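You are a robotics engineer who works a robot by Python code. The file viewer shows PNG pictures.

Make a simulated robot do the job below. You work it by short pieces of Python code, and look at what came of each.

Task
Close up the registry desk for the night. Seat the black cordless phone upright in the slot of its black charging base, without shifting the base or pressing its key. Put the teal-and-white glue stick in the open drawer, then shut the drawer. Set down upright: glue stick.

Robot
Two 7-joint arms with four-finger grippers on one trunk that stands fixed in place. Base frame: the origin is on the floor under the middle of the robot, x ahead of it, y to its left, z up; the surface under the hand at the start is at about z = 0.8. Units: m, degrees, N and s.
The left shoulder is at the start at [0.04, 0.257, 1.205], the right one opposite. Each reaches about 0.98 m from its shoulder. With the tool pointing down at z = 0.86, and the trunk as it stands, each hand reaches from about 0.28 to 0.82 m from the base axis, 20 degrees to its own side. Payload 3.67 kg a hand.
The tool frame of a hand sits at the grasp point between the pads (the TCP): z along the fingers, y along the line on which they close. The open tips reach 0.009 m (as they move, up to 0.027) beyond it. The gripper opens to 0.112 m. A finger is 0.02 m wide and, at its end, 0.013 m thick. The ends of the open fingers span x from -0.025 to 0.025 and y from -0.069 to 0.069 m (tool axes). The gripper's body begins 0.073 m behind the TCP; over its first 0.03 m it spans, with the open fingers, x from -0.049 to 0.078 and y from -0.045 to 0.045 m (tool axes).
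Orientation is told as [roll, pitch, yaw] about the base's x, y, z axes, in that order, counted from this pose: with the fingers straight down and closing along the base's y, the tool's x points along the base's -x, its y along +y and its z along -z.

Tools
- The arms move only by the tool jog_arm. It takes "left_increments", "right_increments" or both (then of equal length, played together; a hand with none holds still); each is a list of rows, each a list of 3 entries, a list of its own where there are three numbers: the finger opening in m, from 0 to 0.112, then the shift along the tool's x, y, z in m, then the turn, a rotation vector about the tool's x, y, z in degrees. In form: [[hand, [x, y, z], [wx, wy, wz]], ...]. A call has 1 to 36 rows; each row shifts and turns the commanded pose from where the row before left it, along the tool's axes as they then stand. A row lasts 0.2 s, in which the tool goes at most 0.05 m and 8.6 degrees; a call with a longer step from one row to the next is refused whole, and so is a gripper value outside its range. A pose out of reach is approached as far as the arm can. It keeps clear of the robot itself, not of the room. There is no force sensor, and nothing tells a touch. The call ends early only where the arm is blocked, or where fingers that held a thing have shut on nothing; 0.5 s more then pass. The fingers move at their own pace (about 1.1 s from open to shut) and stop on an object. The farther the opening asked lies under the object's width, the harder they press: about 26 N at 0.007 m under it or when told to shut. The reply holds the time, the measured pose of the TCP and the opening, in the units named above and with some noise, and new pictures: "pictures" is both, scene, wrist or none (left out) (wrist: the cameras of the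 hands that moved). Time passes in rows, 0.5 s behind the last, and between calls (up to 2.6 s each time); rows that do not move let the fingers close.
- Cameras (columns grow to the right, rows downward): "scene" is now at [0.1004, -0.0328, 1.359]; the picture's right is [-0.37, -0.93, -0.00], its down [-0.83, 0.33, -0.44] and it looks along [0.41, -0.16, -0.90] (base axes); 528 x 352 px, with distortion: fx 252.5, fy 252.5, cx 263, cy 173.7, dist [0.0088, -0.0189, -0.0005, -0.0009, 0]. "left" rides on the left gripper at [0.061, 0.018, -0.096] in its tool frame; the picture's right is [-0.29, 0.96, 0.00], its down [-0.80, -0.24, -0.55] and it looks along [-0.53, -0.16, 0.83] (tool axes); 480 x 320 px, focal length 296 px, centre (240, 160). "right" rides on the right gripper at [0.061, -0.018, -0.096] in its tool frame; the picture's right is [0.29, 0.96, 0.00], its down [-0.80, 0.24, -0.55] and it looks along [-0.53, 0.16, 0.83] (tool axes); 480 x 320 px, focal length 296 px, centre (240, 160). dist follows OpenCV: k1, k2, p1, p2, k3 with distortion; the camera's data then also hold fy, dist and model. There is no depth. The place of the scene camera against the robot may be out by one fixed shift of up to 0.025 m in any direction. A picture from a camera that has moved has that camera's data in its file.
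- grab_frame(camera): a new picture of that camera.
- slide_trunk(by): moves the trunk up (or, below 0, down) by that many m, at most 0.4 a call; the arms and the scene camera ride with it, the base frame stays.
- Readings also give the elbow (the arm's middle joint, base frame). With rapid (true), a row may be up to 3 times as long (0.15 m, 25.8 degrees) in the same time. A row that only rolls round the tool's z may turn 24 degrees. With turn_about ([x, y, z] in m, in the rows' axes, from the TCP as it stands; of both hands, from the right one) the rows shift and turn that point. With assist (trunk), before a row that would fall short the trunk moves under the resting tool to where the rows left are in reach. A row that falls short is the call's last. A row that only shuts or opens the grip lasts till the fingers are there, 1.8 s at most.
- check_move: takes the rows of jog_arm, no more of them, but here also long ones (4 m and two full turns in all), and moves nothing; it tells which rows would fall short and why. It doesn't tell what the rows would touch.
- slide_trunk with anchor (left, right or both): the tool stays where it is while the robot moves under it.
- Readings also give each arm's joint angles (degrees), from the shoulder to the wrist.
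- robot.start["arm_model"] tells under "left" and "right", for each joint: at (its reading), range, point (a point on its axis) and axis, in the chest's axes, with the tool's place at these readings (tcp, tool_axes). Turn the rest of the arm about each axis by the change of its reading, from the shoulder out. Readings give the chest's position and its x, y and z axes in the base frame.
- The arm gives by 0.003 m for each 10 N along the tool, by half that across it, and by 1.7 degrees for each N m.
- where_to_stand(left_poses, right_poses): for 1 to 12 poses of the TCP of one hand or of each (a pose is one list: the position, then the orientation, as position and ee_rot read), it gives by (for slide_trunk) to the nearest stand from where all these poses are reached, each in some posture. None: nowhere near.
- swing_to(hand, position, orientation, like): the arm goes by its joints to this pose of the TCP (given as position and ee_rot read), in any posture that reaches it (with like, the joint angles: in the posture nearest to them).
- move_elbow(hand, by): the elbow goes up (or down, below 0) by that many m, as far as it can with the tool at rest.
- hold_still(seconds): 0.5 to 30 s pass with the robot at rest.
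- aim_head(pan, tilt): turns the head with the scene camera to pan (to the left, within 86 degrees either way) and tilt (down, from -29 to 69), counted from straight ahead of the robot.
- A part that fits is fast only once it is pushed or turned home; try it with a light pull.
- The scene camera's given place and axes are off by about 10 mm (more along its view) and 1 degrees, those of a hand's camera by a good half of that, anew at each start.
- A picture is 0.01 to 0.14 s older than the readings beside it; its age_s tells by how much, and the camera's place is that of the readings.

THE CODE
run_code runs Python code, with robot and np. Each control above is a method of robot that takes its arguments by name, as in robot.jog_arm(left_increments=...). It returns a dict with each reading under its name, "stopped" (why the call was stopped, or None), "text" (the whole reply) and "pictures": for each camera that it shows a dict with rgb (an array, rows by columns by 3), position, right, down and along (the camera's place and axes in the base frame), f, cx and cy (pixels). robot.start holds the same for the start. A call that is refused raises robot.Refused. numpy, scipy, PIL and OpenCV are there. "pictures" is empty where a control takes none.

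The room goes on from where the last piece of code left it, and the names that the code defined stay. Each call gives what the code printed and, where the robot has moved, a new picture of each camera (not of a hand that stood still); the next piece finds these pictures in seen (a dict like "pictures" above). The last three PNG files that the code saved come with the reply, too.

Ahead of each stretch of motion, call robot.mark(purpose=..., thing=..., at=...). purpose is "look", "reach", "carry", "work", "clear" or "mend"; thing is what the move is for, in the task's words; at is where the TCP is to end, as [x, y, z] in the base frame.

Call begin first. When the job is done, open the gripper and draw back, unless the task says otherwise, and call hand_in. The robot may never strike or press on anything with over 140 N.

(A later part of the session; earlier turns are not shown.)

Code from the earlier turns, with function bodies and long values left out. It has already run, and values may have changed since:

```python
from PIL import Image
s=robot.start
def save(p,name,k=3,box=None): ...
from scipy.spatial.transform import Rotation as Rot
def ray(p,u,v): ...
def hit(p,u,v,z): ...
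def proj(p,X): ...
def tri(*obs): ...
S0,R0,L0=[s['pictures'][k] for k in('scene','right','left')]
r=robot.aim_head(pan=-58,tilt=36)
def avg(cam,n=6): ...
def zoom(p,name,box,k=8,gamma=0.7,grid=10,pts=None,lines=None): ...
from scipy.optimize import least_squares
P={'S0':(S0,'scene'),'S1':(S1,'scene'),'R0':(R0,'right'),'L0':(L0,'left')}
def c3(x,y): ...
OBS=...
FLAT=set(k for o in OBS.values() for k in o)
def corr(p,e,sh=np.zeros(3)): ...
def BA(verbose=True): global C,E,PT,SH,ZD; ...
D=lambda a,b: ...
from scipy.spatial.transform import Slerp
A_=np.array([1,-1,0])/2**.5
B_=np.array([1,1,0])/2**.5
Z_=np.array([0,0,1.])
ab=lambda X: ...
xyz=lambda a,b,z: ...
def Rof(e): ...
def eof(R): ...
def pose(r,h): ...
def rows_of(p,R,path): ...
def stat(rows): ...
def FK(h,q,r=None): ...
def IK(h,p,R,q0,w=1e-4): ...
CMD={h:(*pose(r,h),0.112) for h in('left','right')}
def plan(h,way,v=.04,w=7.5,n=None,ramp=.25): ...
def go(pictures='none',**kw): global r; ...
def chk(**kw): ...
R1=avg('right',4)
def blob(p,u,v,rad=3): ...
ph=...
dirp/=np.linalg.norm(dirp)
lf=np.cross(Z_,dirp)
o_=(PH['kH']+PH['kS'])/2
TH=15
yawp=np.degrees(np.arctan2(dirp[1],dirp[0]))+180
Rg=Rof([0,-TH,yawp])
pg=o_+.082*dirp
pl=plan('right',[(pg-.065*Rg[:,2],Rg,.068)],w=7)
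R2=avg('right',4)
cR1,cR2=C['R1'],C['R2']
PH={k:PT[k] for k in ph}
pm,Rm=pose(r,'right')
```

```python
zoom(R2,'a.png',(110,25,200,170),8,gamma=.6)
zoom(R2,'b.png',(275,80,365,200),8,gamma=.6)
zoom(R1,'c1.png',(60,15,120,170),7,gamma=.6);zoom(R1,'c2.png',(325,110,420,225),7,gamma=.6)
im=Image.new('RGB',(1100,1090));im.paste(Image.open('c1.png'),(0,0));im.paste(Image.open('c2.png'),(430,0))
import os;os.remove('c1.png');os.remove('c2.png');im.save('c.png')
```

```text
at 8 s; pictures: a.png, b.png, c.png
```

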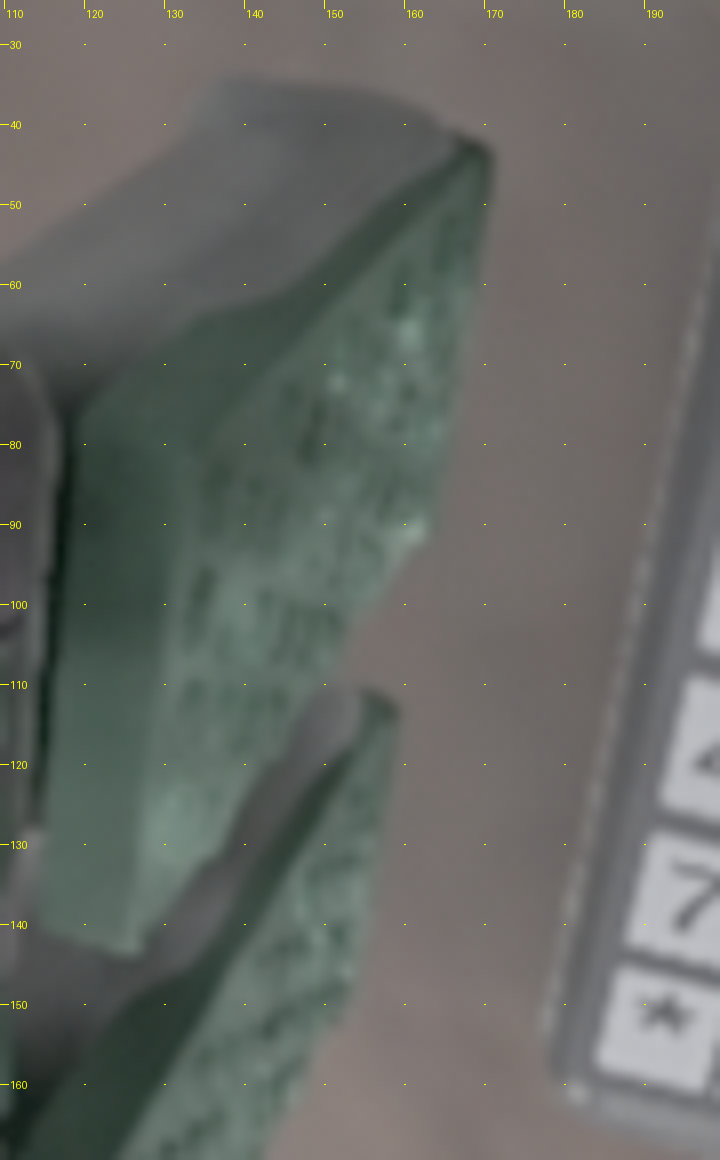

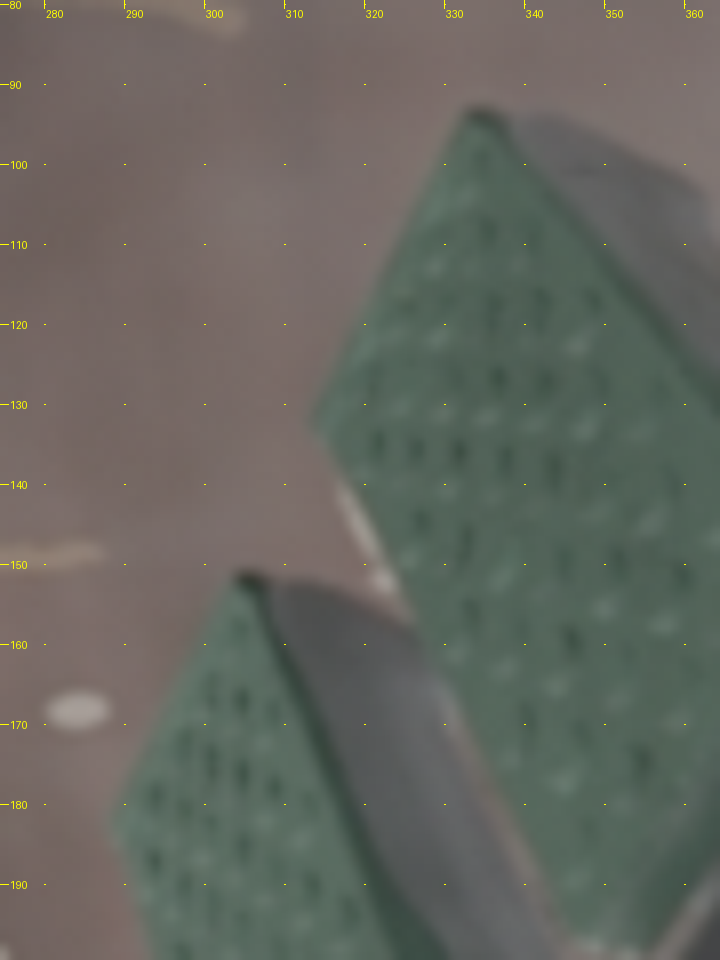

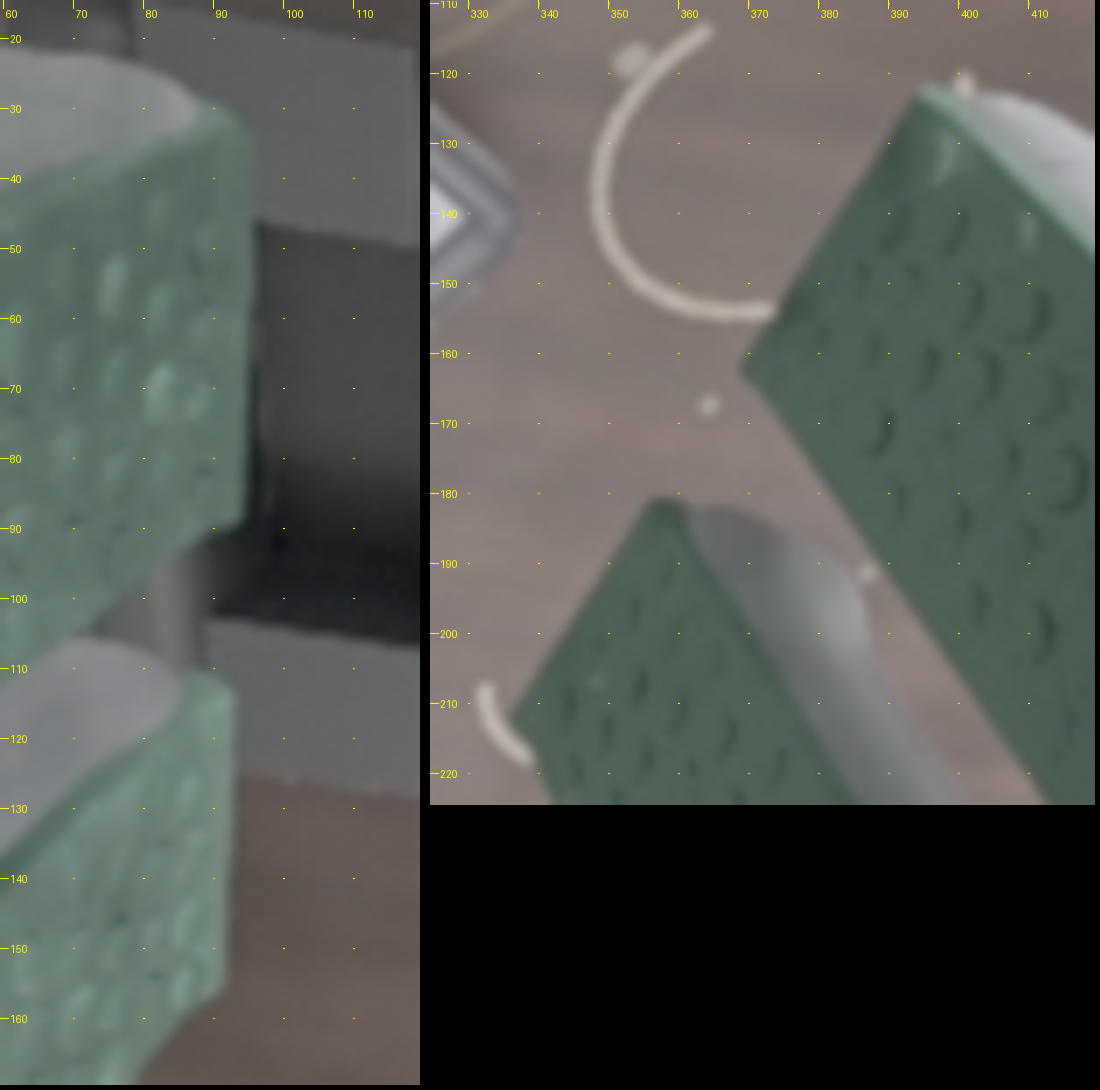

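```python
def toolcam(p,pm,Rm):
    q={k:p[k] for k in('f','cx','cy')};q['position']=Rm.T@(p['position']-pm)
    for k in('right','down','along'): q[k]=Rm.T@p[k]
    return q
TC=toolcam(R2,pm,Rm);print(TC);print(toolcam(R0,*pose(s,'right')))
FING=[(.112,[(95.8,33),(94.5,89),(93,113),(91.7,155.5),(394.3,122),(368.6,162.3),(356,181),(335.8,212.5)]),
      (.0671,[(171.5,43.3),(163,91.5),(159.5,113.3),(153.3,150),(332.8,93),(313,132.3),(303.5,151.2),(287.8,182)])]
def fres(e,y):
    c=corr(TC,e);xo,xi,dl=y[:3];out=[(xo-.025)/.001,(xi-.005)/.001,dl/.001,(y[3]-.009)/.001]
    for (w,uv),zt in zip(FING,y[3:]):
        X=[[x,sg*(w/2+dl),zt] for sg in(-1,1) for x in(xo,xi,-xi,-xo)]
        out+=list(((proj(c,np.array(X))-np.array(uv))/.8).ravel())
    return out
so=least_squares(lambda x:np.r_[fres(x[:6],x[6:]),x[:6]/[.0035,.0035,.005,.007,.007,.007]],np.r_[np.zeros(6),.025,.005,0,.009,.023])
print(so.x,so.cost,so.fun.round(1))
def BA(verbose=False):
    global E,SH,ZD,PT,C,FY
    names=sorted({k for o in OBS.values() for k in o if sum(k in oo for oo in OBS.values())>=2})
    x0=[np.zeros(21),[0.81],[.025,.005,0,.009,.023]]
    for n in names:
        ob=[(P[k][0],*o[n]) for k,o in OBS.items() if n in o]
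        x0.append(hit(*ob[-1],0.81) if n in FLAT else tri(*ob)[0])
    x0=np.concatenate(x0)
    def un(x):
        E={'scene':x[:6],'right':x[6:12],'left':x[12:18]};SH=x[18:21]
        C={k:corr(p,E[c],SH if c=='scene' else np.zeros(3)) for k,(p,c) in P.items()}
        return E,SH,x[21],dict(zip(names,x[27:].reshape(-1,3))),C
    def res(x):
        E,SH,ZD,PT,C=un(x);r=fres(E['right'],x[22:27])
        r+=list(E['scene']/[.006,.006,.01,.012,.012,.012])+list(SH/.012)
        for c in('right','left'): r+=list(E[c]/[.0035,.0035,.005,.007,.007,.007])
        for n in names:
            if n in FLAT: r.append((PT[n][2]-ZD)/.0004)
        for k,o in OBS.items():
            ns=[n for n in o if n in PT]
            if ns: r+=list(((proj(C[k],np.array([PT[n] for n in ns]))-np.array([o[n] for n in ns]))/(.5 if P[k][1]=='scene' else .8)).ravel())
        return np.array(r)
    so=least_squares(res,x0,loss='soft_l1',f_scale=2.)
    E,SH,ZD,PT,C=un(so.x);FY=so.x[22:27]
    cov=np.linalg.inv(so.jac.T@so.jac)
    print('cost',so.cost,'ZD',ZD,'+-',cov[21,21]**.5);print(E,SH,FY)
    print({k:max(round(float(np.linalg.norm(proj(C[k],PT[n])[0]-o[n])),1) for n in o if n in PT) for k,o in OBS.items()})
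    if verbose: print(PT)
BA()
PH={k:PT[k] for k in ph};print(PH)
print(D('rTL','rBL'),D('rBL','rBR'),D('lTL','lBL'),D('lBL','lBR'))
print({k:Rm.T@(v-pm) for k,v in PH.items()})
```

```text
{'f': 296.3, 'cx': 240.0, 'cy': 160.0, 'position': array([ 0.061 , -0.0198, -0.0951]), 'right': array([0.2875, 0.9578, 0.0022]), 'down': array([-0.7972,  0.2405, -0.5538]), 'along': array([-0.5309,  0.1575,  0.8327])}
{'f': 296.3, 'cx': 240.0, 'cy': 160.0, 'position': array([ 0.0609, -0.0178, -0.0972]), 'right': array([ 0.2854,  0.9584, -0.0014]), 'down': array([-0.798 ,  0.2368, -0.5541]), 'along': array([-0.5307,  0.1593,  0.8324])}
[ 0.0021  0.0041  0.0017 -0.0003  0.0038  0.0006  0.0251  0.0052  0.0007
  0.0091  0.0239] 4.119081150525404 [ 0.1  0.2  0.7  0.1 -0.4  0.  -0.8 -0.4  0.1  0.8  0.2 -0.3  0.1  0.2
 -0.7  0.1  0.  -0.2 -0.3 -0.4 -0.2  0.2  0.6 -0.4  0.5 -0.4  0.6 -0.
 -0.  -0.4 -0.1  0.5  0.4 -0.1  0.4  1.   0.6  1.2  0.3 -0.   0.5  0.1]
cost 25.477623636372105 ZD 0.7982424771474537 +- 0.0014099246790167251
{'scene': array([-0.005 ,  0.0008,  0.0217,  0.0032, -0.0119,  0.0168]), 'right': array([ 0.0027,  0.0042,  0.0032,  0.0051, -0.0009, -0.0012]), 'left': array([ 0.0035,  0.0014,  0.0117, -0.0032,  0.0058,  0.01  ])} [-0.0111  0.0036 -0.0021] [0.025  0.0052 0.0004 0.0101 0.0247]
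{'S1': 0.5, 'S0': 0.4, 'R0': 0.6, 'L0': 0.5, 'R1': 0.8, 'R2': 0.4}
{'scrTL': array([ 0.4014, -0.7084,  0.8235]), 'scrTR': array([ 0.3681, -0.7172,  0.8235]), 'scrBR': array([ 0.3607, -0.6896,  0.8232]), 'scrBL': array([ 0.3943, -0.6809,  0.8232]), 'k1': array([ 0.3921, -0.6694,  0.8221]), 'k3': array([ 0.3573, -0.6791,  0.822 ]), 'kH': array([ 0.3398, -0.6127,  0.823 ]), 'kS': array([ 0.3749, -0.6023,  0.8225])}
0.21017812537759514 0.1473624892661055 0.2112014840619393 0.14706946572236437
{'scrTL': array([ 0.027 , -0.0202,  0.0734]), 'scrTR': array([0.0267, 0.0142, 0.0735]), 'scrBR': array([-0.0008,  0.0141,  0.0811]), 'scrBL': array([-0.0004, -0.0206,  0.0809]), 'k1': array([-0.0114, -0.0215,  0.0849]), 'k3': array([-0.0112,  0.0146,  0.0851]), 'kH': array([-0.0779,  0.014 ,  0.1017]), 'kS': array([-0.0785, -0.0226,  0.1022])}
at 8 s; pictures: none, as the robot has not moved
```

```python
for i in range(3):
    g=robot.grab_frame(camera='right');print(g['text'],g['pictures']['right']['position'])
print(R2['position'],seen['right']['position'] if 'right' in seen else None)
```

```text
taken [ 0.4215 -0.7817  0.9777]
taken [ 0.4215 -0.7817  0.9777]
taken [ 0.4215 -0.7817  0.9777]
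[ 0.4215 -0.7817  0.9777] [ 0.4215 -0.7817  0.9777]
at 8 s; pictures: none, as the robot has not moved
```

```python
r=robot.hold_still(seconds=.5);print(r['text'])
g=robot.grab_frame(camera='right')['pictures']['right']
pm,Rm=pose(r,'right');print(toolcam(g,pm,Rm),g['position']);print(CMD['right'][0])
g=robot.grab_frame(camera='left')['pictures']['left'];print(toolcam(g,*pose(r,'left')))
```

```text
time: 8.9
left_position: [0.5038, -0.0596, 1.0541]
left_ee_rot: [0.1, 0.1, 0.1]
left_width: 0.1121
left_joint angles: [78.9, 12.9, -68.2, 93.9, 79.8, -109.6, 77.2]
left_elbow: [0.3842, 0.3062, 1.1488]
right_position: [0.3803, -0.7067, 0.9013]
right_ee_rot: [0.1, -14.9, 105.1]
right_width: 0.0671
right_joint angles: [-25.7, 72.3, 32.4, 79.7, 85.6, -100.6, -123.1]
right_elbow: [0.0255, -0.5975, 1.1099]
trunk travel left (down, up): [-0.326, 0.187]
chest position: [0.0042, -0.0034, 1.2038]
chest axes: [[1.0, 0.0, -0.0038], [0.0, 1.0, 0.0029], [0.0038, -0.0029, 1.0]]
head pan, tilt: [-58.0, 36.0]
{'f': 296.3, 'cx': 240.0, 'cy': 160.0, 'position': array([ 0.0608, -0.0201, -0.0952]), 'right': array([ 0.2889,  0.9573, -0.0004]), 'down': array([-0.7976,  0.2405, -0.5531]), 'along': array([-0.5293,  0.1602,  0.8331])} [ 0.4216 -0.7818  0.9776]
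[ 0.3819 -0.7068  0.9013]
{'f': 296.3, 'cx': 240.0, 'cy': 160.0, 'position': array([ 0.0597,  0.0175, -0.0953]), 'right': array([-0.2878,  0.9577, -0.0006]), 'down': array([-0.7968, -0.2397, -0.5545]), 'along': array([-0.5313, -0.1591,  0.8321])}
at 9 s; pictures: scene
```

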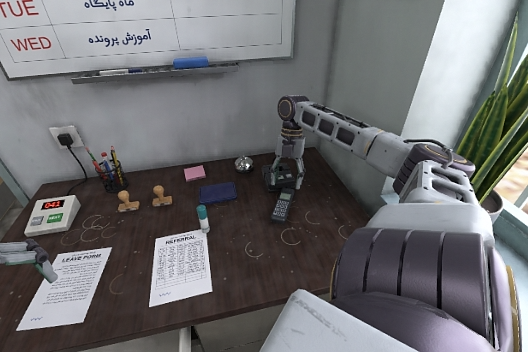

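```python
p_,R_,_=CMD['right']
pg=p_+R_@np.array([0,-.0033,.0685])
pl=plan('right',[(p_+R_@np.array([0,-.0033,.035]),R_,.066),(pg,R_,.066)],v=.016)
stat(pl[0])
robot.mark(purpose="reach",thing="black cordless phone",at=pg.tolist())
go(right=pl)
R3=avg('right',3);r3=r
go(right=([[.039,[0,0,0],[0,0,0]]],[(.039,pg,R_)]))
R4=avg('right',3);r4=r
zoom(corr(R3,E['right']),'a.png',(0,0,480,320),3,grid=20,pts=list(PH.values()))
zoom(corr(R4,E['right']),'b.png',(0,0,480,320),3,grid=20,pts=list(PH.values()))
```

```text
6 rows; max 0.0152 0.0
stopped None t 10.6 chest [0.0042, -0.0034, 1.2039]
right [ 0.3803 -0.6885  0.8359] [0.1, -14.8, 105.2] w 0.0671 err [-0.0001  0.0003  0.0008] [-0.22  0.04  0.02] 
 q [-25.9, 70.3, 25.2, 80.5, 85.2, -93.0, -122.7] elbow ab [ 0.4341 -0.4017  1.0971]
stopped None t 11.3 chest [0.0042, -0.0034, 1.2038]
right [ 0.3799 -0.6887  0.8356] [0.2, -14.7, 105.1] w 0.048 err [-0.0005  0.0001  0.0005] [-0.34  0.11 -0.06] 
 q [-25.9, 70.3, 25.2, 80.5, 85.2, -93.1, -122.7] elbow ab [ 0.4341 -0.4017  1.0971]
at 11 s; pictures: scene, right, a.png, b.png
```

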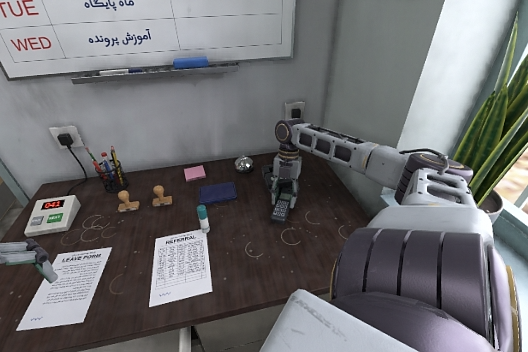

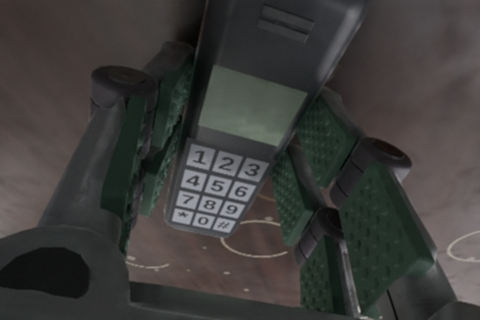

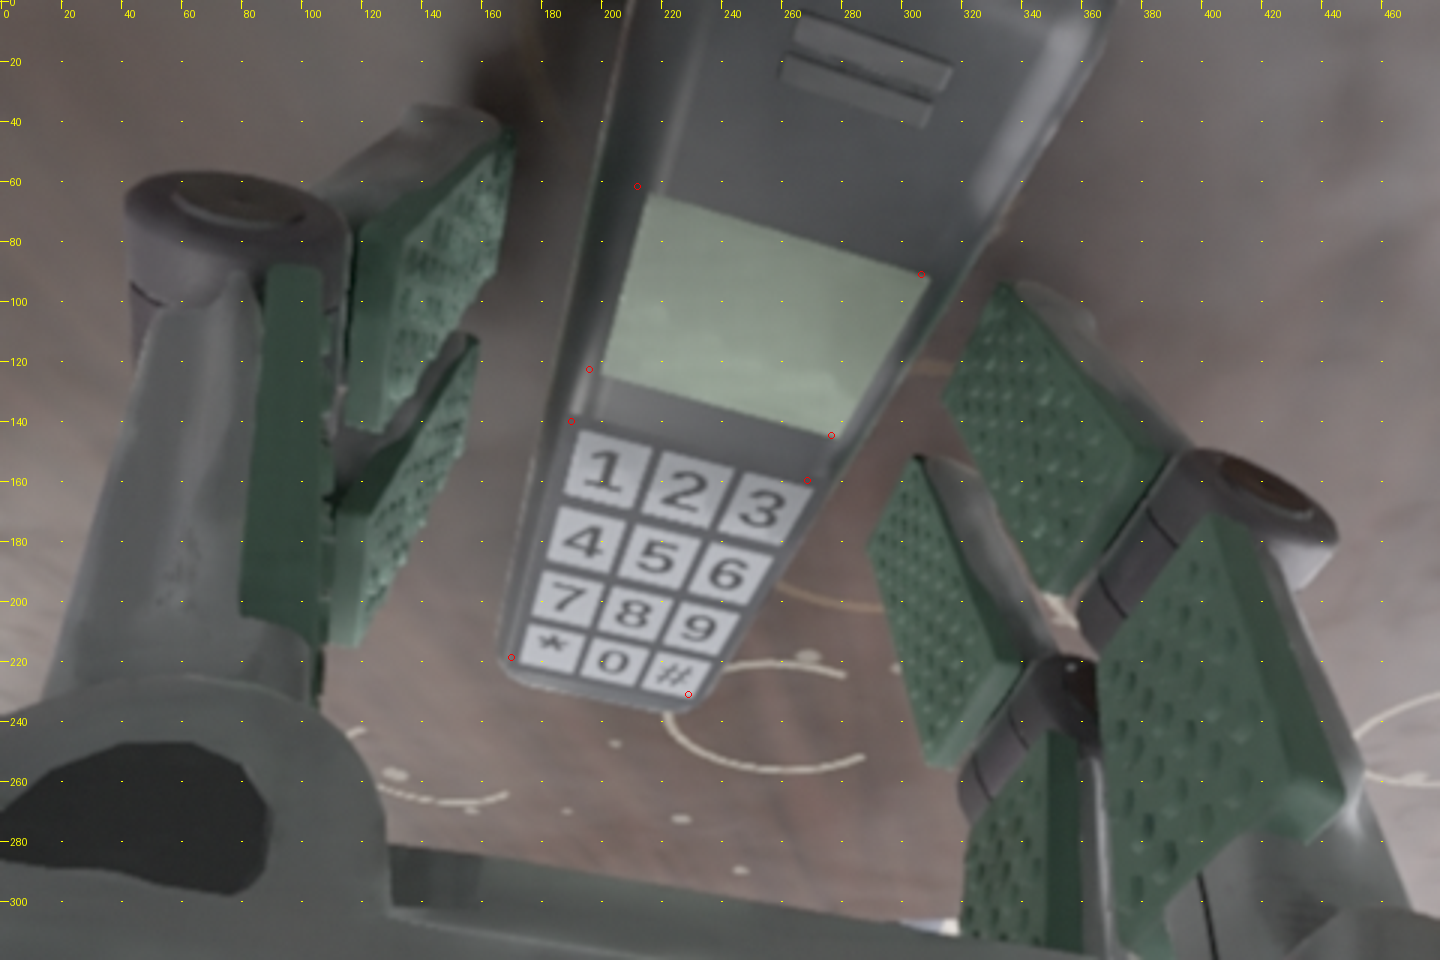

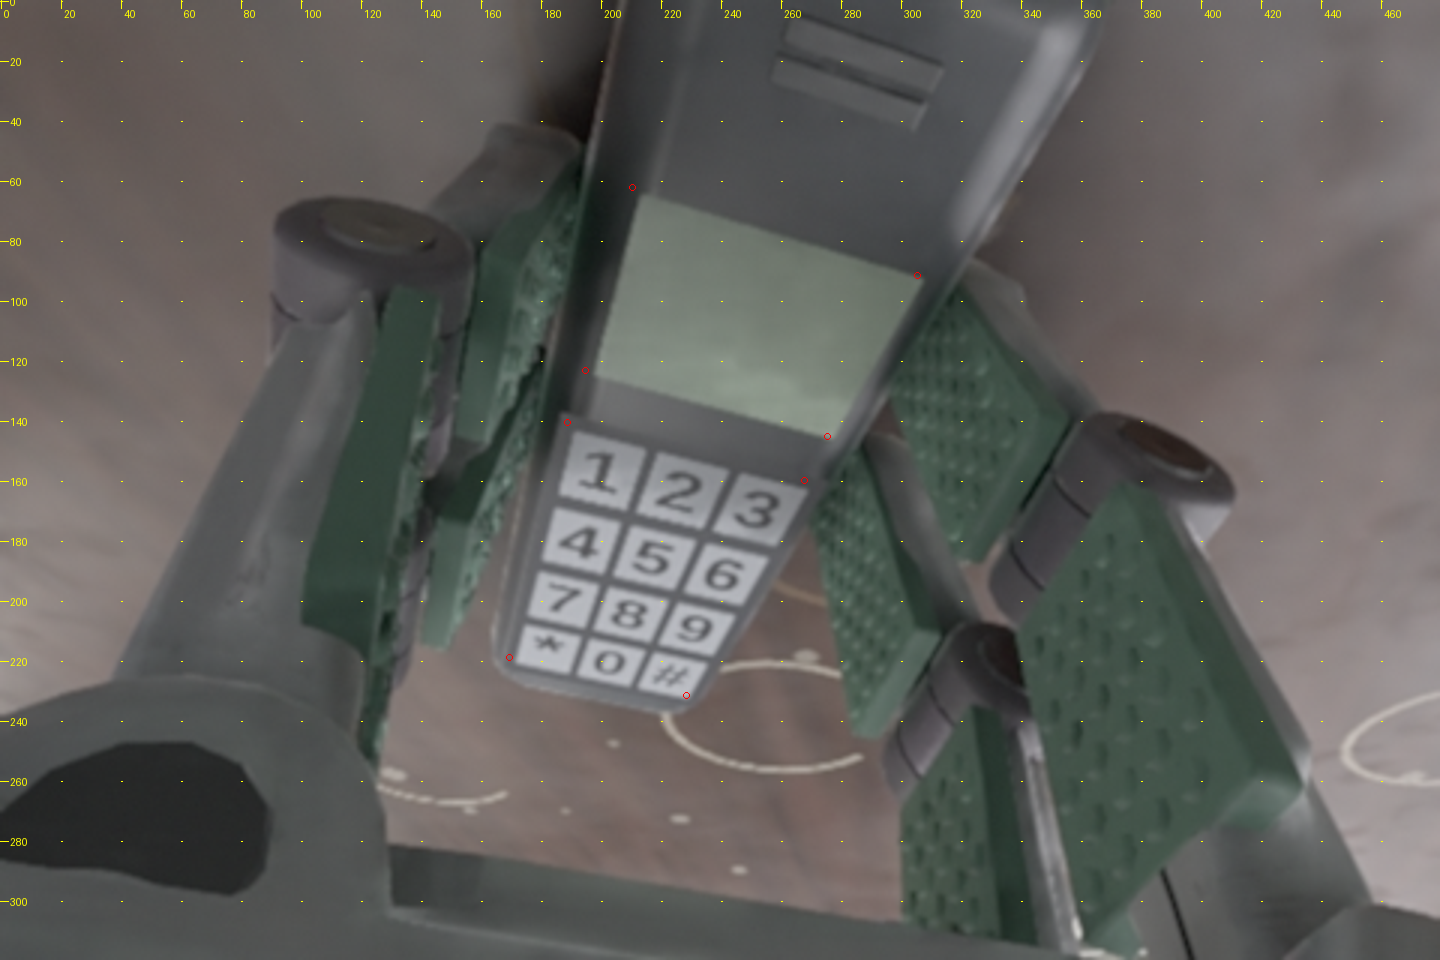

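```python
P['R3']=(R3,'right')
OBS['R3']={k:c3(*v) for k,v in dict(scrTL=(648,191),scrTR=(931,278),scrBR=(840,439),scrBL=(600,375),k1=(581,429),k3=(814,486),kH=(693,698),kS=(518,662)).items()}
BA()
PH={k:PT[k] for k in ph}
dirp=(PH['scrTL']+PH['scrTR']-PH['kH']-PH['kS']);dirp[2]=0;dirp/=np.linalg.norm(dirp);lf=np.cross(Z_,dirp);o_=(PH['kH']+PH['kS'])/2
MOD={k:np.array([(v-o_)@dirp,(v-o_)@lf,v[2]-o_[2]]) for k,v in PH.items()};print(MOD,o_)
cTC=corr(TC,E['right'])
def pnp(uv):
    X=np.array([MOD[k] for k in uv]);U=np.array(list(uv.values()))
    R0_=Rg.T@np.stack([dirp,lf,Z_],1)
    f=lambda x:(proj(cTC,X@(Rot.from_rotvec(x[3:]).as_matrix()@R0_).T+x[:3])-U).ravel()
    so=least_squares(f,[-.078,0,.033,0,0,0]);print('pnp',so.x[:3],np.degrees(so.x[3:]),np.abs(so.fun).max())
    return so.x[:3],Rot.from_rotvec(so.x[3:]).as_matrix()@R0_
tp,Rp=pnp({k:c3(*v) for k,v in dict(scrTL=(640,192),scrTR=(924,279),scrBR=(834,440),scrBL=(593,375),k1=(574,430),k3=(808,487),kH=(690,698),kS=(514,662)).items()})
bot=tp+Rp@np.array([-.0137,0,-.0125]);print('bottom in tool',bot)
cR1=C['R1'];ZB=np.mean([PT[k][2] for k in PT if k.startswith('dsp')])-.002;print('ZB',ZB)
for n,q in dict(sRF=(119.7,49.8),sRm=(96,46),sLF=(123,107.7),sLB=(89,102.3),oRF=(119.2,21.6),oRB=(78.5,14.5),oLF=(123.5,128.7),fe1=(122.6,55),fe2=(124.5,100),fr1=(203.5,60),fr2=(196.5,120)).items(): print(n,ab(hit(cR1,*q,ZB)))
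S2=avg('scene',3);cS2=corr(S2,E['scene'],SH)
zoom(cS2,'a.png',(280,0,528,300),4,grid=20,lines=[[xyz(a,-.51,z) for a in np.linspace(.3,1.1,9)] for z in(.8,.9,1.,1.1)]+[[xyz(a,-.51,z) for z in(.8,1,1.2,1.4)] for a in(.4,.5,.6,1.1)])
```

```text
cost 39.905711340440135 ZD 0.7961188502505773 +- 0.0015294877627632603
{'scene': array([-0.0053,  0.0006,  0.0222,  0.0028, -0.0117,  0.0167]), 'right': array([0.0019, 0.0028, 0.0054, 0.0045, 0.0045, 0.0009]), 'left': array([ 0.0052,  0.0004,  0.0119, -0.002 ,  0.0072,  0.0107])} [-0.013   0.0062 -0.0019] [0.0249 0.0051 0.0003 0.0124 0.0269]
{'S1': 0.4, 'S0': 0.5, 'R0': 0.5, 'L0': 0.4, 'R1': 1.0, 'R2': 1.4, 'R3': 1.0}
{'scrTL': array([0.1083, 0.0171, 0.0004]), 'scrTR': array([ 0.1084, -0.0171,  0.0006]), 'scrBR': array([ 0.0799, -0.0174,  0.0002]), 'scrBL': array([0.0798, 0.0171, 0.0002]), 'k1': array([0.0691, 0.0177, 0.0005]), 'k3': array([ 0.0693, -0.0178, -0.    ]), 'kH': array([ 0.0004, -0.0181,  0.0001]), 'kS': array([-0.0004,  0.0181, -0.0001])} [ 0.3564 -0.6077  0.8213]
pnp [-0.077  -0.0009  0.0357] [ 0.1779 -0.2036 -0.0639] 0.3753242389105935
bottom in tool [-0.087  -0.001   0.0513]
ZB 0.8416014360365501
sRF [ 0.8867 -0.2572  0.8416]
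sRm [ 0.9063 -0.257   0.8416]
sLF [ 0.8863 -0.2037  0.8416]
sLB [ 0.9175 -0.2038  0.8416]
oRF [ 0.886  -0.2796  0.8416]
oRB [ 0.9177 -0.2794  0.8416]
oLF [ 0.8869 -0.181   0.8416]
fe1 [ 0.8845 -0.2532  0.8416]
fe2 [ 0.8846 -0.2118  0.8416]
fr1 [ 0.8158 -0.2609  0.8416]
fr2 [ 0.8166 -0.2027  0.8416]
at 11 s; pictures: a.png
```

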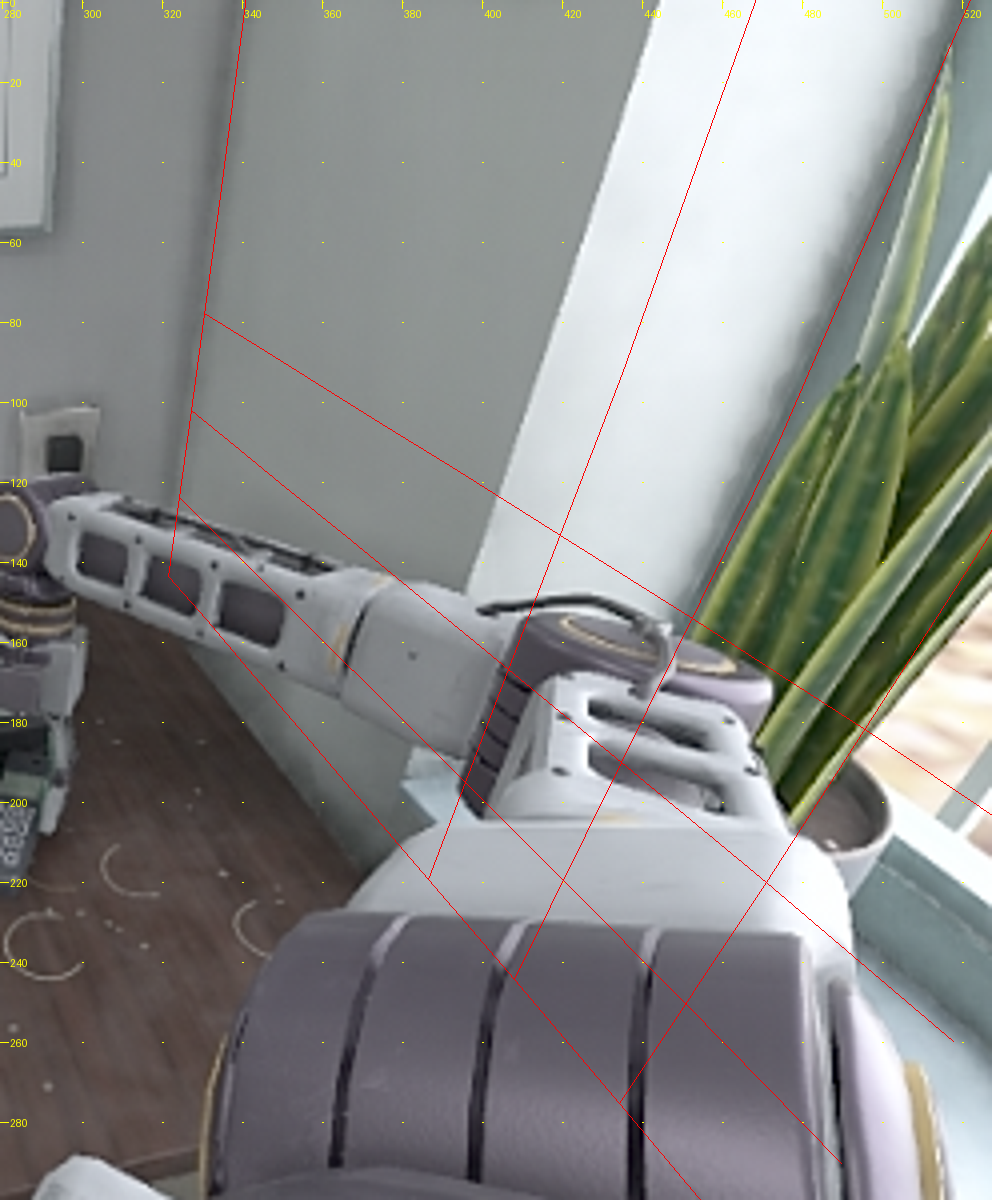

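```python
RD_={'R0':np.array([.46995,-.5235,1.04405]),'R1':np.array([0.3631,-0.7545,1.0117]),'R2':np.array([0.38025,-0.70665,0.90135]),'R3':np.array(r3['right_position'])}
Mt=np.stack([[.2873,.9578,0],[-.7975,.2392,-.5538],[-.5304,.1591,.8326]],1)
def Rtool(p): return Rot.from_matrix(np.stack([p['right'],p['down'],p['along']],1)@Mt.T).as_matrix()
for k,v in RD_.items(): print(k,Rtool(P[k][0]).T@(P[k][0]['position']-v),eof(Rtool(P[k][0])))
Pold=dict(P);TCold=TC
TC=dict(TC,position=np.array([.061,-.018,-.096]),right=Mt[:,0],down=Mt[:,1],along=Mt[:,2])
def byread(p,pos): return dict(p,position=np.array(pos)+Rtool(p)@TC['position'])
BA()
for k,v in RD_.items(): P[k]=(byread(P[k][0],v),'right')
BA()
```

```text
R0 [ 0.0608 -0.018  -0.0972] [ 0.0835  0.1023 -0.0135]
R1 [ 0.0611 -0.0169 -0.0942] [-0.2046 -0.2741 37.999 ]
R2 [ 0.0609 -0.02   -0.0951] [  0.0798 -14.8345 105.2091]
R3 [ 0.06   -0.0179 -0.0953] [  0.1472 -14.7681 105.2281]
cost 28.930851873757188 ZD 0.7991740953029942 +- 0.0010834989520723374
{'scene': array([-0.0047,  0.0003,  0.0213,  0.0028, -0.0129,  0.0166]), 'right': array([-0.0003,  0.0031,  0.0038, -0.0001,  0.0066,  0.0013]), 'left': array([ 0.004 ,  0.0019,  0.011 , -0.0041,  0.0069,  0.0093])} [-0.0107  0.0036 -0.0015] [0.0248 0.0051 0.0001 0.0092 0.0234]
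{'S1': 0.5, 'S0': 0.5, 'R0': 0.9, 'L0': 0.5, 'R1': 0.6, 'R2': 1.0, 'R3': 0.7}
cost 40.85600489499142 ZD 0.8008984275102413 +- 0.0011121680266351222
{'scene': array([-0.0054,  0.002 ,  0.021 ,  0.0003, -0.0158,  0.0124]), 'right': array([-0.0001,  0.0043,  0.0013,  0.0056,  0.0056, -0.0028]), 'left': array([ 0.0014,  0.0011,  0.0095, -0.0013,  0.0046,  0.0058])} [-0.0109 -0.0038  0.0003] [0.0252 0.0052 0.0008 0.0084 0.0233]
{'S1': 0.6, 'S0': 0.6, 'R0': 0.8, 'L0': 0.5, 'R1': 1.1, 'R2': 2.2, 'R3': 1.0}
at 11 s; pictures: none, as the robot has not moved
```

```python
P.update(Pold);BA();cTC=corr(TC,E['right'])
PH={k:PT[k] for k in ph};o_=(PH['kH']+PH['kS'])/2
MOD={k:np.array([(v-o_)@dirp,(v-o_)@lf,0]) for k,v in PH.items()}
tp,Rp=pnp({k:c3(*v) for k,v in dict(scrTL=(640,192),scrTR=(924,279),scrBR=(834,440),scrBL=(593,375),k1=(574,430),k3=(808,487),kH=(690,698),kS=(514,662)).items()})
bot=tp+Rp@np.array([-.0137,0,-.0125]);print('bottom in tool',bot)
cR1=C['R1'];ZB=np.mean([PT[k][2] for k in PT if k.startswith('dsp')])-.002;print('ZB',ZB)
SL={n:ab(hit(cR1,*q,ZB)) for n,q in dict(sRF=(119.7,49.8),sLF=(123,107.7),sLB=(89,102.3),fe2=(124.5,100)).items()};print(SL)
sa=(SL['sLF'][0]+SL['sLB'][0])/2-.0005;sb=(SL['sRF'][1]+SL['sLF'][1])/2
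Ri=Rof([0,75.1,135]);phov=xyz(sa,sb,ZB+.025)-Ri@bot;print(sa,sb,phov)
p_,R_,w_=CMD['right']
sl=Slerp([0,1],Rot.from_matrix([R_,Ri]))
pl=plan('right',[(p_+[0,.002,.06],sl(.04).as_matrix(),w_),(np.r_[(p_*.62+phov*.38)[:2],.965],sl(.55).as_matrix(),w_),(phov,Ri,w_)],v=.025,w=6.5)
chk(right=pl)
box=np.array([tp+Rp@np.array([a,b,c]) for a in np.linspace(-.014,.142,8) for b in(-.024,.024) for c in(0,-.025)]+[[x,y,z] for x in(-.05,.085) for y in(-.05,.05) for z in(-.073,-.12)])
lo=np.array([.816,-.281,.7]);hi=np.array([.937,-.18,.852])
for w,p,R in pl[1]:
    X=np.array([ab(x) for x in box@R.T+p]);print(round(np.linalg.norm(X-X.clip(lo,hi),axis=1).min(),3),round(X[:,2].min(),3),end=' | ')
```

```text
cost 28.930851873757188 ZD 0.7991740953029942 +- 0.0010834989520723374
{'scene': array([-0.0047,  0.0003,  0.0213,  0.0028, -0.0129,  0.0166]), 'right': array([-0.0003,  0.0031,  0.0038, -0.0001,  0.0066,  0.0013]), 'left': array([ 0.004 ,  0.0019,  0.011 , -0.0041,  0.0069,  0.0093])} [-0.0107  0.0036 -0.0015] [0.0248 0.0051 0.0001 0.0092 0.0234]
{'S1': 0.5, 'S0': 0.5, 'R0': 0.9, 'L0': 0.5, 'R1': 0.6, 'R2': 1.0, 'R3': 0.7}
pnp [-0.0773 -0.0006  0.0328] [ 0.2457 -0.0113 -0.1022] 0.6095321940064764
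bottom in tool [-0.0873 -0.0008  0.0484]
ZB 0.8435891865854026
{'sRF': array([ 0.8882, -0.2565,  0.8436]), 'sLF': array([ 0.8878, -0.203 ,  0.8436]), 'sLB': array([ 0.9189, -0.2031,  0.8436]), 'fe2': array([ 0.8861, -0.2111,  0.8436])}
0.9028543001421118 -0.22972760383681756 [ 0.4582 -0.7842  0.9654]
22 rows; max 0.0172 7.77
every row is in reach
0.0 0.801 | 0.0 0.808 | 0.0 0.82 | 0.0 0.836 | 0.008 0.85 | 0.025 0.86 | 0.041 0.866 | 0.055 0.869 | 0.064 0.87 | 0.066 0.87 | 0.062 0.869 | 0.051 0.867 | 0.038 0.864 | 0.022 0.861 | 0.009 0.86 | 0.008 0.86 | 0.009 0.861 | 0.011 0.863 | 0.013 0.865 | 0.014 0.866 | 0.016 0.868 | 0.016 0.868 |
at 11 s; pictures: scene
```

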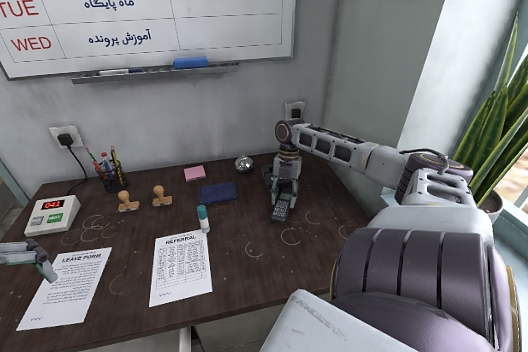

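```python
pl=plan('right',[(p_+[0,0,.06]-.014*A_,sl(.04).as_matrix(),w_),(np.r_[(p_*.72+phov*.28)[:2],.975],sl(.55).as_matrix(),w_),(np.r_[(p_*.15+phov*.85)[:2],.985],sl(.93).as_matrix(),w_),(phov,Ri,w_)],v=.025,w=6.5)
chk(right=pl)
for w,p,R in pl[1]:
    X=np.array([ab(x) for x in box@R.T+p]);print(round(np.linalg.norm(X-X.clip(lo,hi),axis=1).min(),3),round(X[:,2].min(),3),end=' | ')
robot.mark(purpose="carry",thing="black cordless phone",at=(phov-[0,0,.055]).tolist())
go(right=pl);r5=r
R5=avg('right',4);cR5=corr(R5,E['right'])
slot=[xyz(a,b,ZB) for a,b in[(.888,-.2565),(.888,-.203),(.919,-.203),(.919,-.2565),(.888,-.2565)]]
zoom(cR5,'a.png',(0,0,480,320),3,grid=20,lines=[slot])
```

```text
22 rows; max 0.0178 7.84
every row is in reach
0.0 0.801 | 0.0 0.808 | 0.003 0.82 | 0.007 0.834 | 0.011 0.849 | 0.026 0.86 | 0.045 0.868 | 0.062 0.872 | 0.073 0.874 | 0.077 0.875 | 0.074 0.875 | 0.066 0.875 | 0.054 0.875 | 0.038 0.875 | 0.026 0.876 | 0.026 0.878 | 0.028 0.88 | 0.031 0.883 | 0.031 0.883 | 0.023 0.875 | 0.018 0.87 | 0.016 0.868 | stopped None t 16.2 chest [0.0039, -0.003, 1.204]
right [ 0.4578 -0.7839  0.9666] [0.8, 75.2, 135.7] w 0.048 err [-0.0004  0.0003  0.0012] [-0.22  0.07 -0.07] 
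 q [-37.1, 44.9, 41.0, 109.1, -2.1, -38.6, -119.9] elbow ab [ 0.3071 -0.4228  1.0026]
at 16 s; pictures: scene, right, a.png
```

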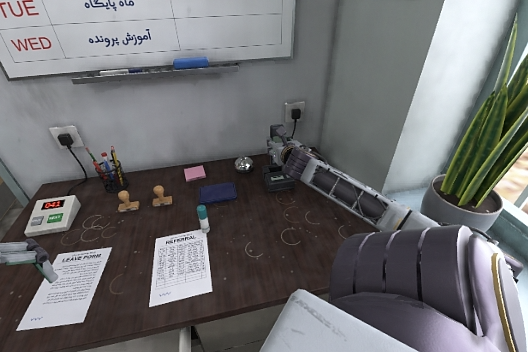

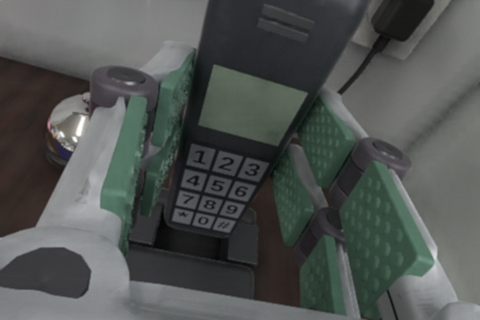

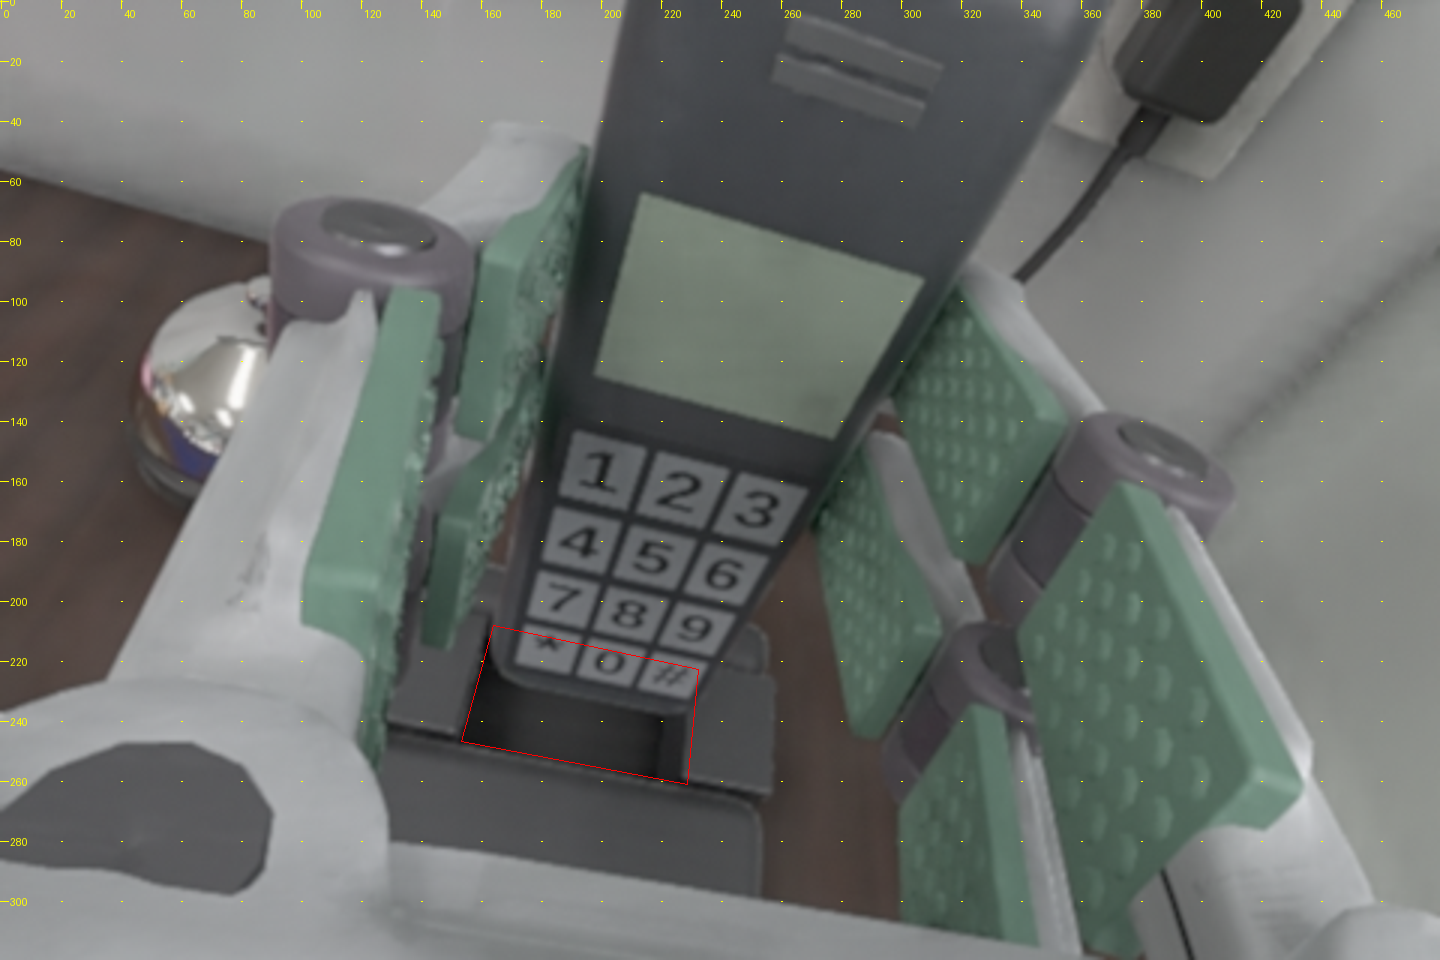

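```python
zoom(cR5,'a.png',(120,180,270,290),9,gamma=.55)
def camtool(p):
    R=Rtool(p);return p['position']-R@TC['position'],R
pt,Rt=camtool(R5);print(pt,eof(Rt));print('phone bottom',ab(pt+Rt@bot),'axes',[ab(x) for x in (Rt@Rp).T])
```

```text
[ 0.4587 -0.7819  0.9656] [  0.977   75.1085 135.9089]
phone bottom [ 0.9016 -0.2282  0.8687] axes [array([-0.0017, -0.004 ,  1.    ]), array([-0.004,  1.   ,  0.004]), array([-1.    , -0.004 , -0.0017])]
at 16 s; pictures: a.png
```

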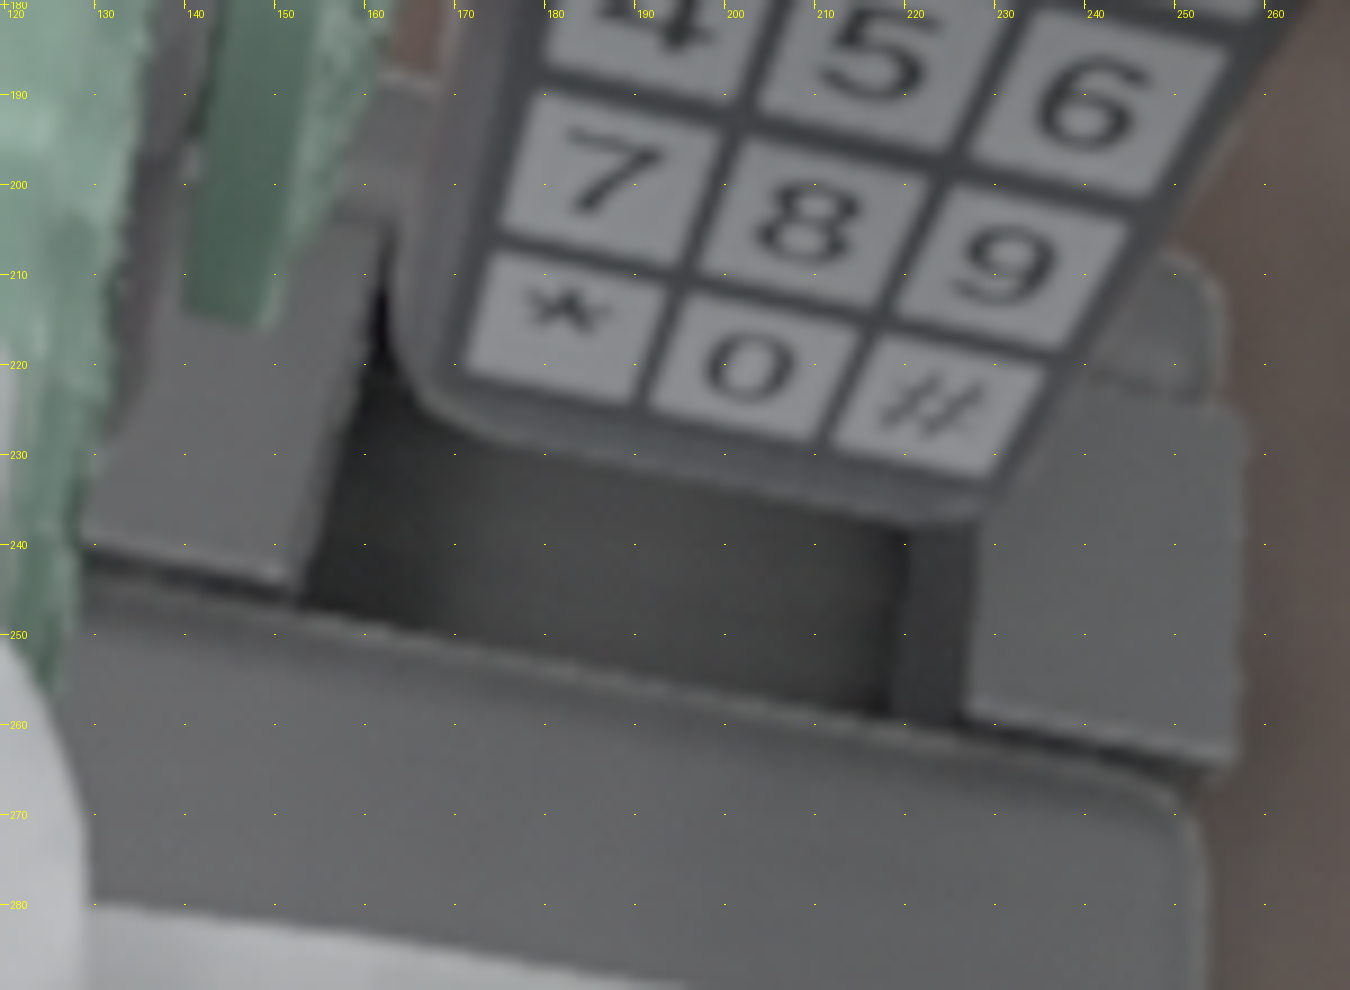

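```python
c5=dict(sLF=(152.3,244.5),sLB=(162,205.3),sRF=(226.8,259),oRF=(257,264.5),oRB=(258.3,225),oLF=(128,240))
c1=dict(sRF=(119.7,49.8),sLF=(123,107.7),sLB=(89,102.3),oRF=(119.2,21.6),oRB=(78.5,14.5),oLF=(123.5,128.7))
for k in c5:
    X,e=tri((cR5,*c5[k]),(cR1,*c1[k]));print(k,ab(X),e,ab(hit(cR5,*c5[k],ZB)),ab(hit(cR1,*c1[k],ZB)))
def hitp(p,u,v,n,c):
    o,d=ray(p,u,v);return o+d*(c-o@n)/(d@n)
bR=ab(hit(cR5,*c5['sRF'],ZB))[1]
print('floor',ab(hitp(cR5,220,239,B_,bR)),ab(hitp(cR5,218.5,258,B_,bR)),ab(hitp(cR1,110,92,B_,-.203)))
```

```text
sLF [ 0.889  -0.2021  0.8425] [0.0008, 0.0008] [ 0.8893 -0.202   0.8436] [ 0.8878 -0.203   0.8436]
sLB [ 0.9214 -0.201   0.8407] [0.0011, 0.0011] [ 0.9209 -0.2009  0.8436] [ 0.9189 -0.2031  0.8436]
sRF [ 0.8896 -0.2556  0.8412] [0.0006, 0.0006] [ 0.8891 -0.255   0.8436] [ 0.8882 -0.2565  0.8436]
oRF [ 0.8888 -0.2783  0.8423] [0.0009, 0.0009] [ 0.8893 -0.2779  0.8436] [ 0.8874 -0.2789  0.8436]
oRB [ 0.9205 -0.2782  0.8433] [0.0013, 0.0013] [ 0.9218 -0.278   0.8436] [ 0.9191 -0.2786  0.8436]
oLF [ 0.8842 -0.187   0.8551] [0.0001, 0.0001] [ 0.8892 -0.1856  0.8436] [ 0.8883 -0.1802  0.8436]
floor [ 0.9218 -0.255   0.8075] [ 0.9029 -0.255   0.8112] [ 0.9105 -0.203   0.8132]
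at 16 s; pictures: none, as the robot has not moved
```

```python
p_,R_,w_=CMD['right']
p1=p_+.0029*A_
pl=plan('right',[(p1-[0,0,.014],R_,w_),(p1-[0,0,.050],R_,w_)],v=.009)
stat(pl[0])
robot.mark(purpose="carry",thing="black cordless phone",at=(p1-[0,0,.058]).tolist())
go(right=pl);r6=r
R6=avg('right',4);cR6=corr(R6,E['right'])
ZB=.8425
BP={k:hit(cR5,*v,ZB) for k,v in c5.items()}
pt,Rt=camtool(R6);print('phone bottom',ab(pt+Rt@bot))
zoom(cR6,'a.png',(100,140,300,280),7,gamma=.55,pts=list(BP.values())+[pt+Rt@(tp+Rp@v) for v in MOD.values()])
```

```text
8 rows; max 0.0084 0.0
stopped None t 18.2 chest [0.0039, -0.0031, 1.204]
right [ 0.4605 -0.7848  0.9147] [0.8, 75.1, 135.6] w 0.048 err [ 0.0003  0.0015 -0.0007] [-0.15  0.14 -0.17] 
 q [-33.3, 41.6, 35.7, 104.4, -9.3, -34.3, -116.9] elbow ab [ 0.302  -0.4088  0.9809]
phone bottom [ 0.9036 -0.2292  0.8171]
at 18 s; pictures: scene, right, a.png
```

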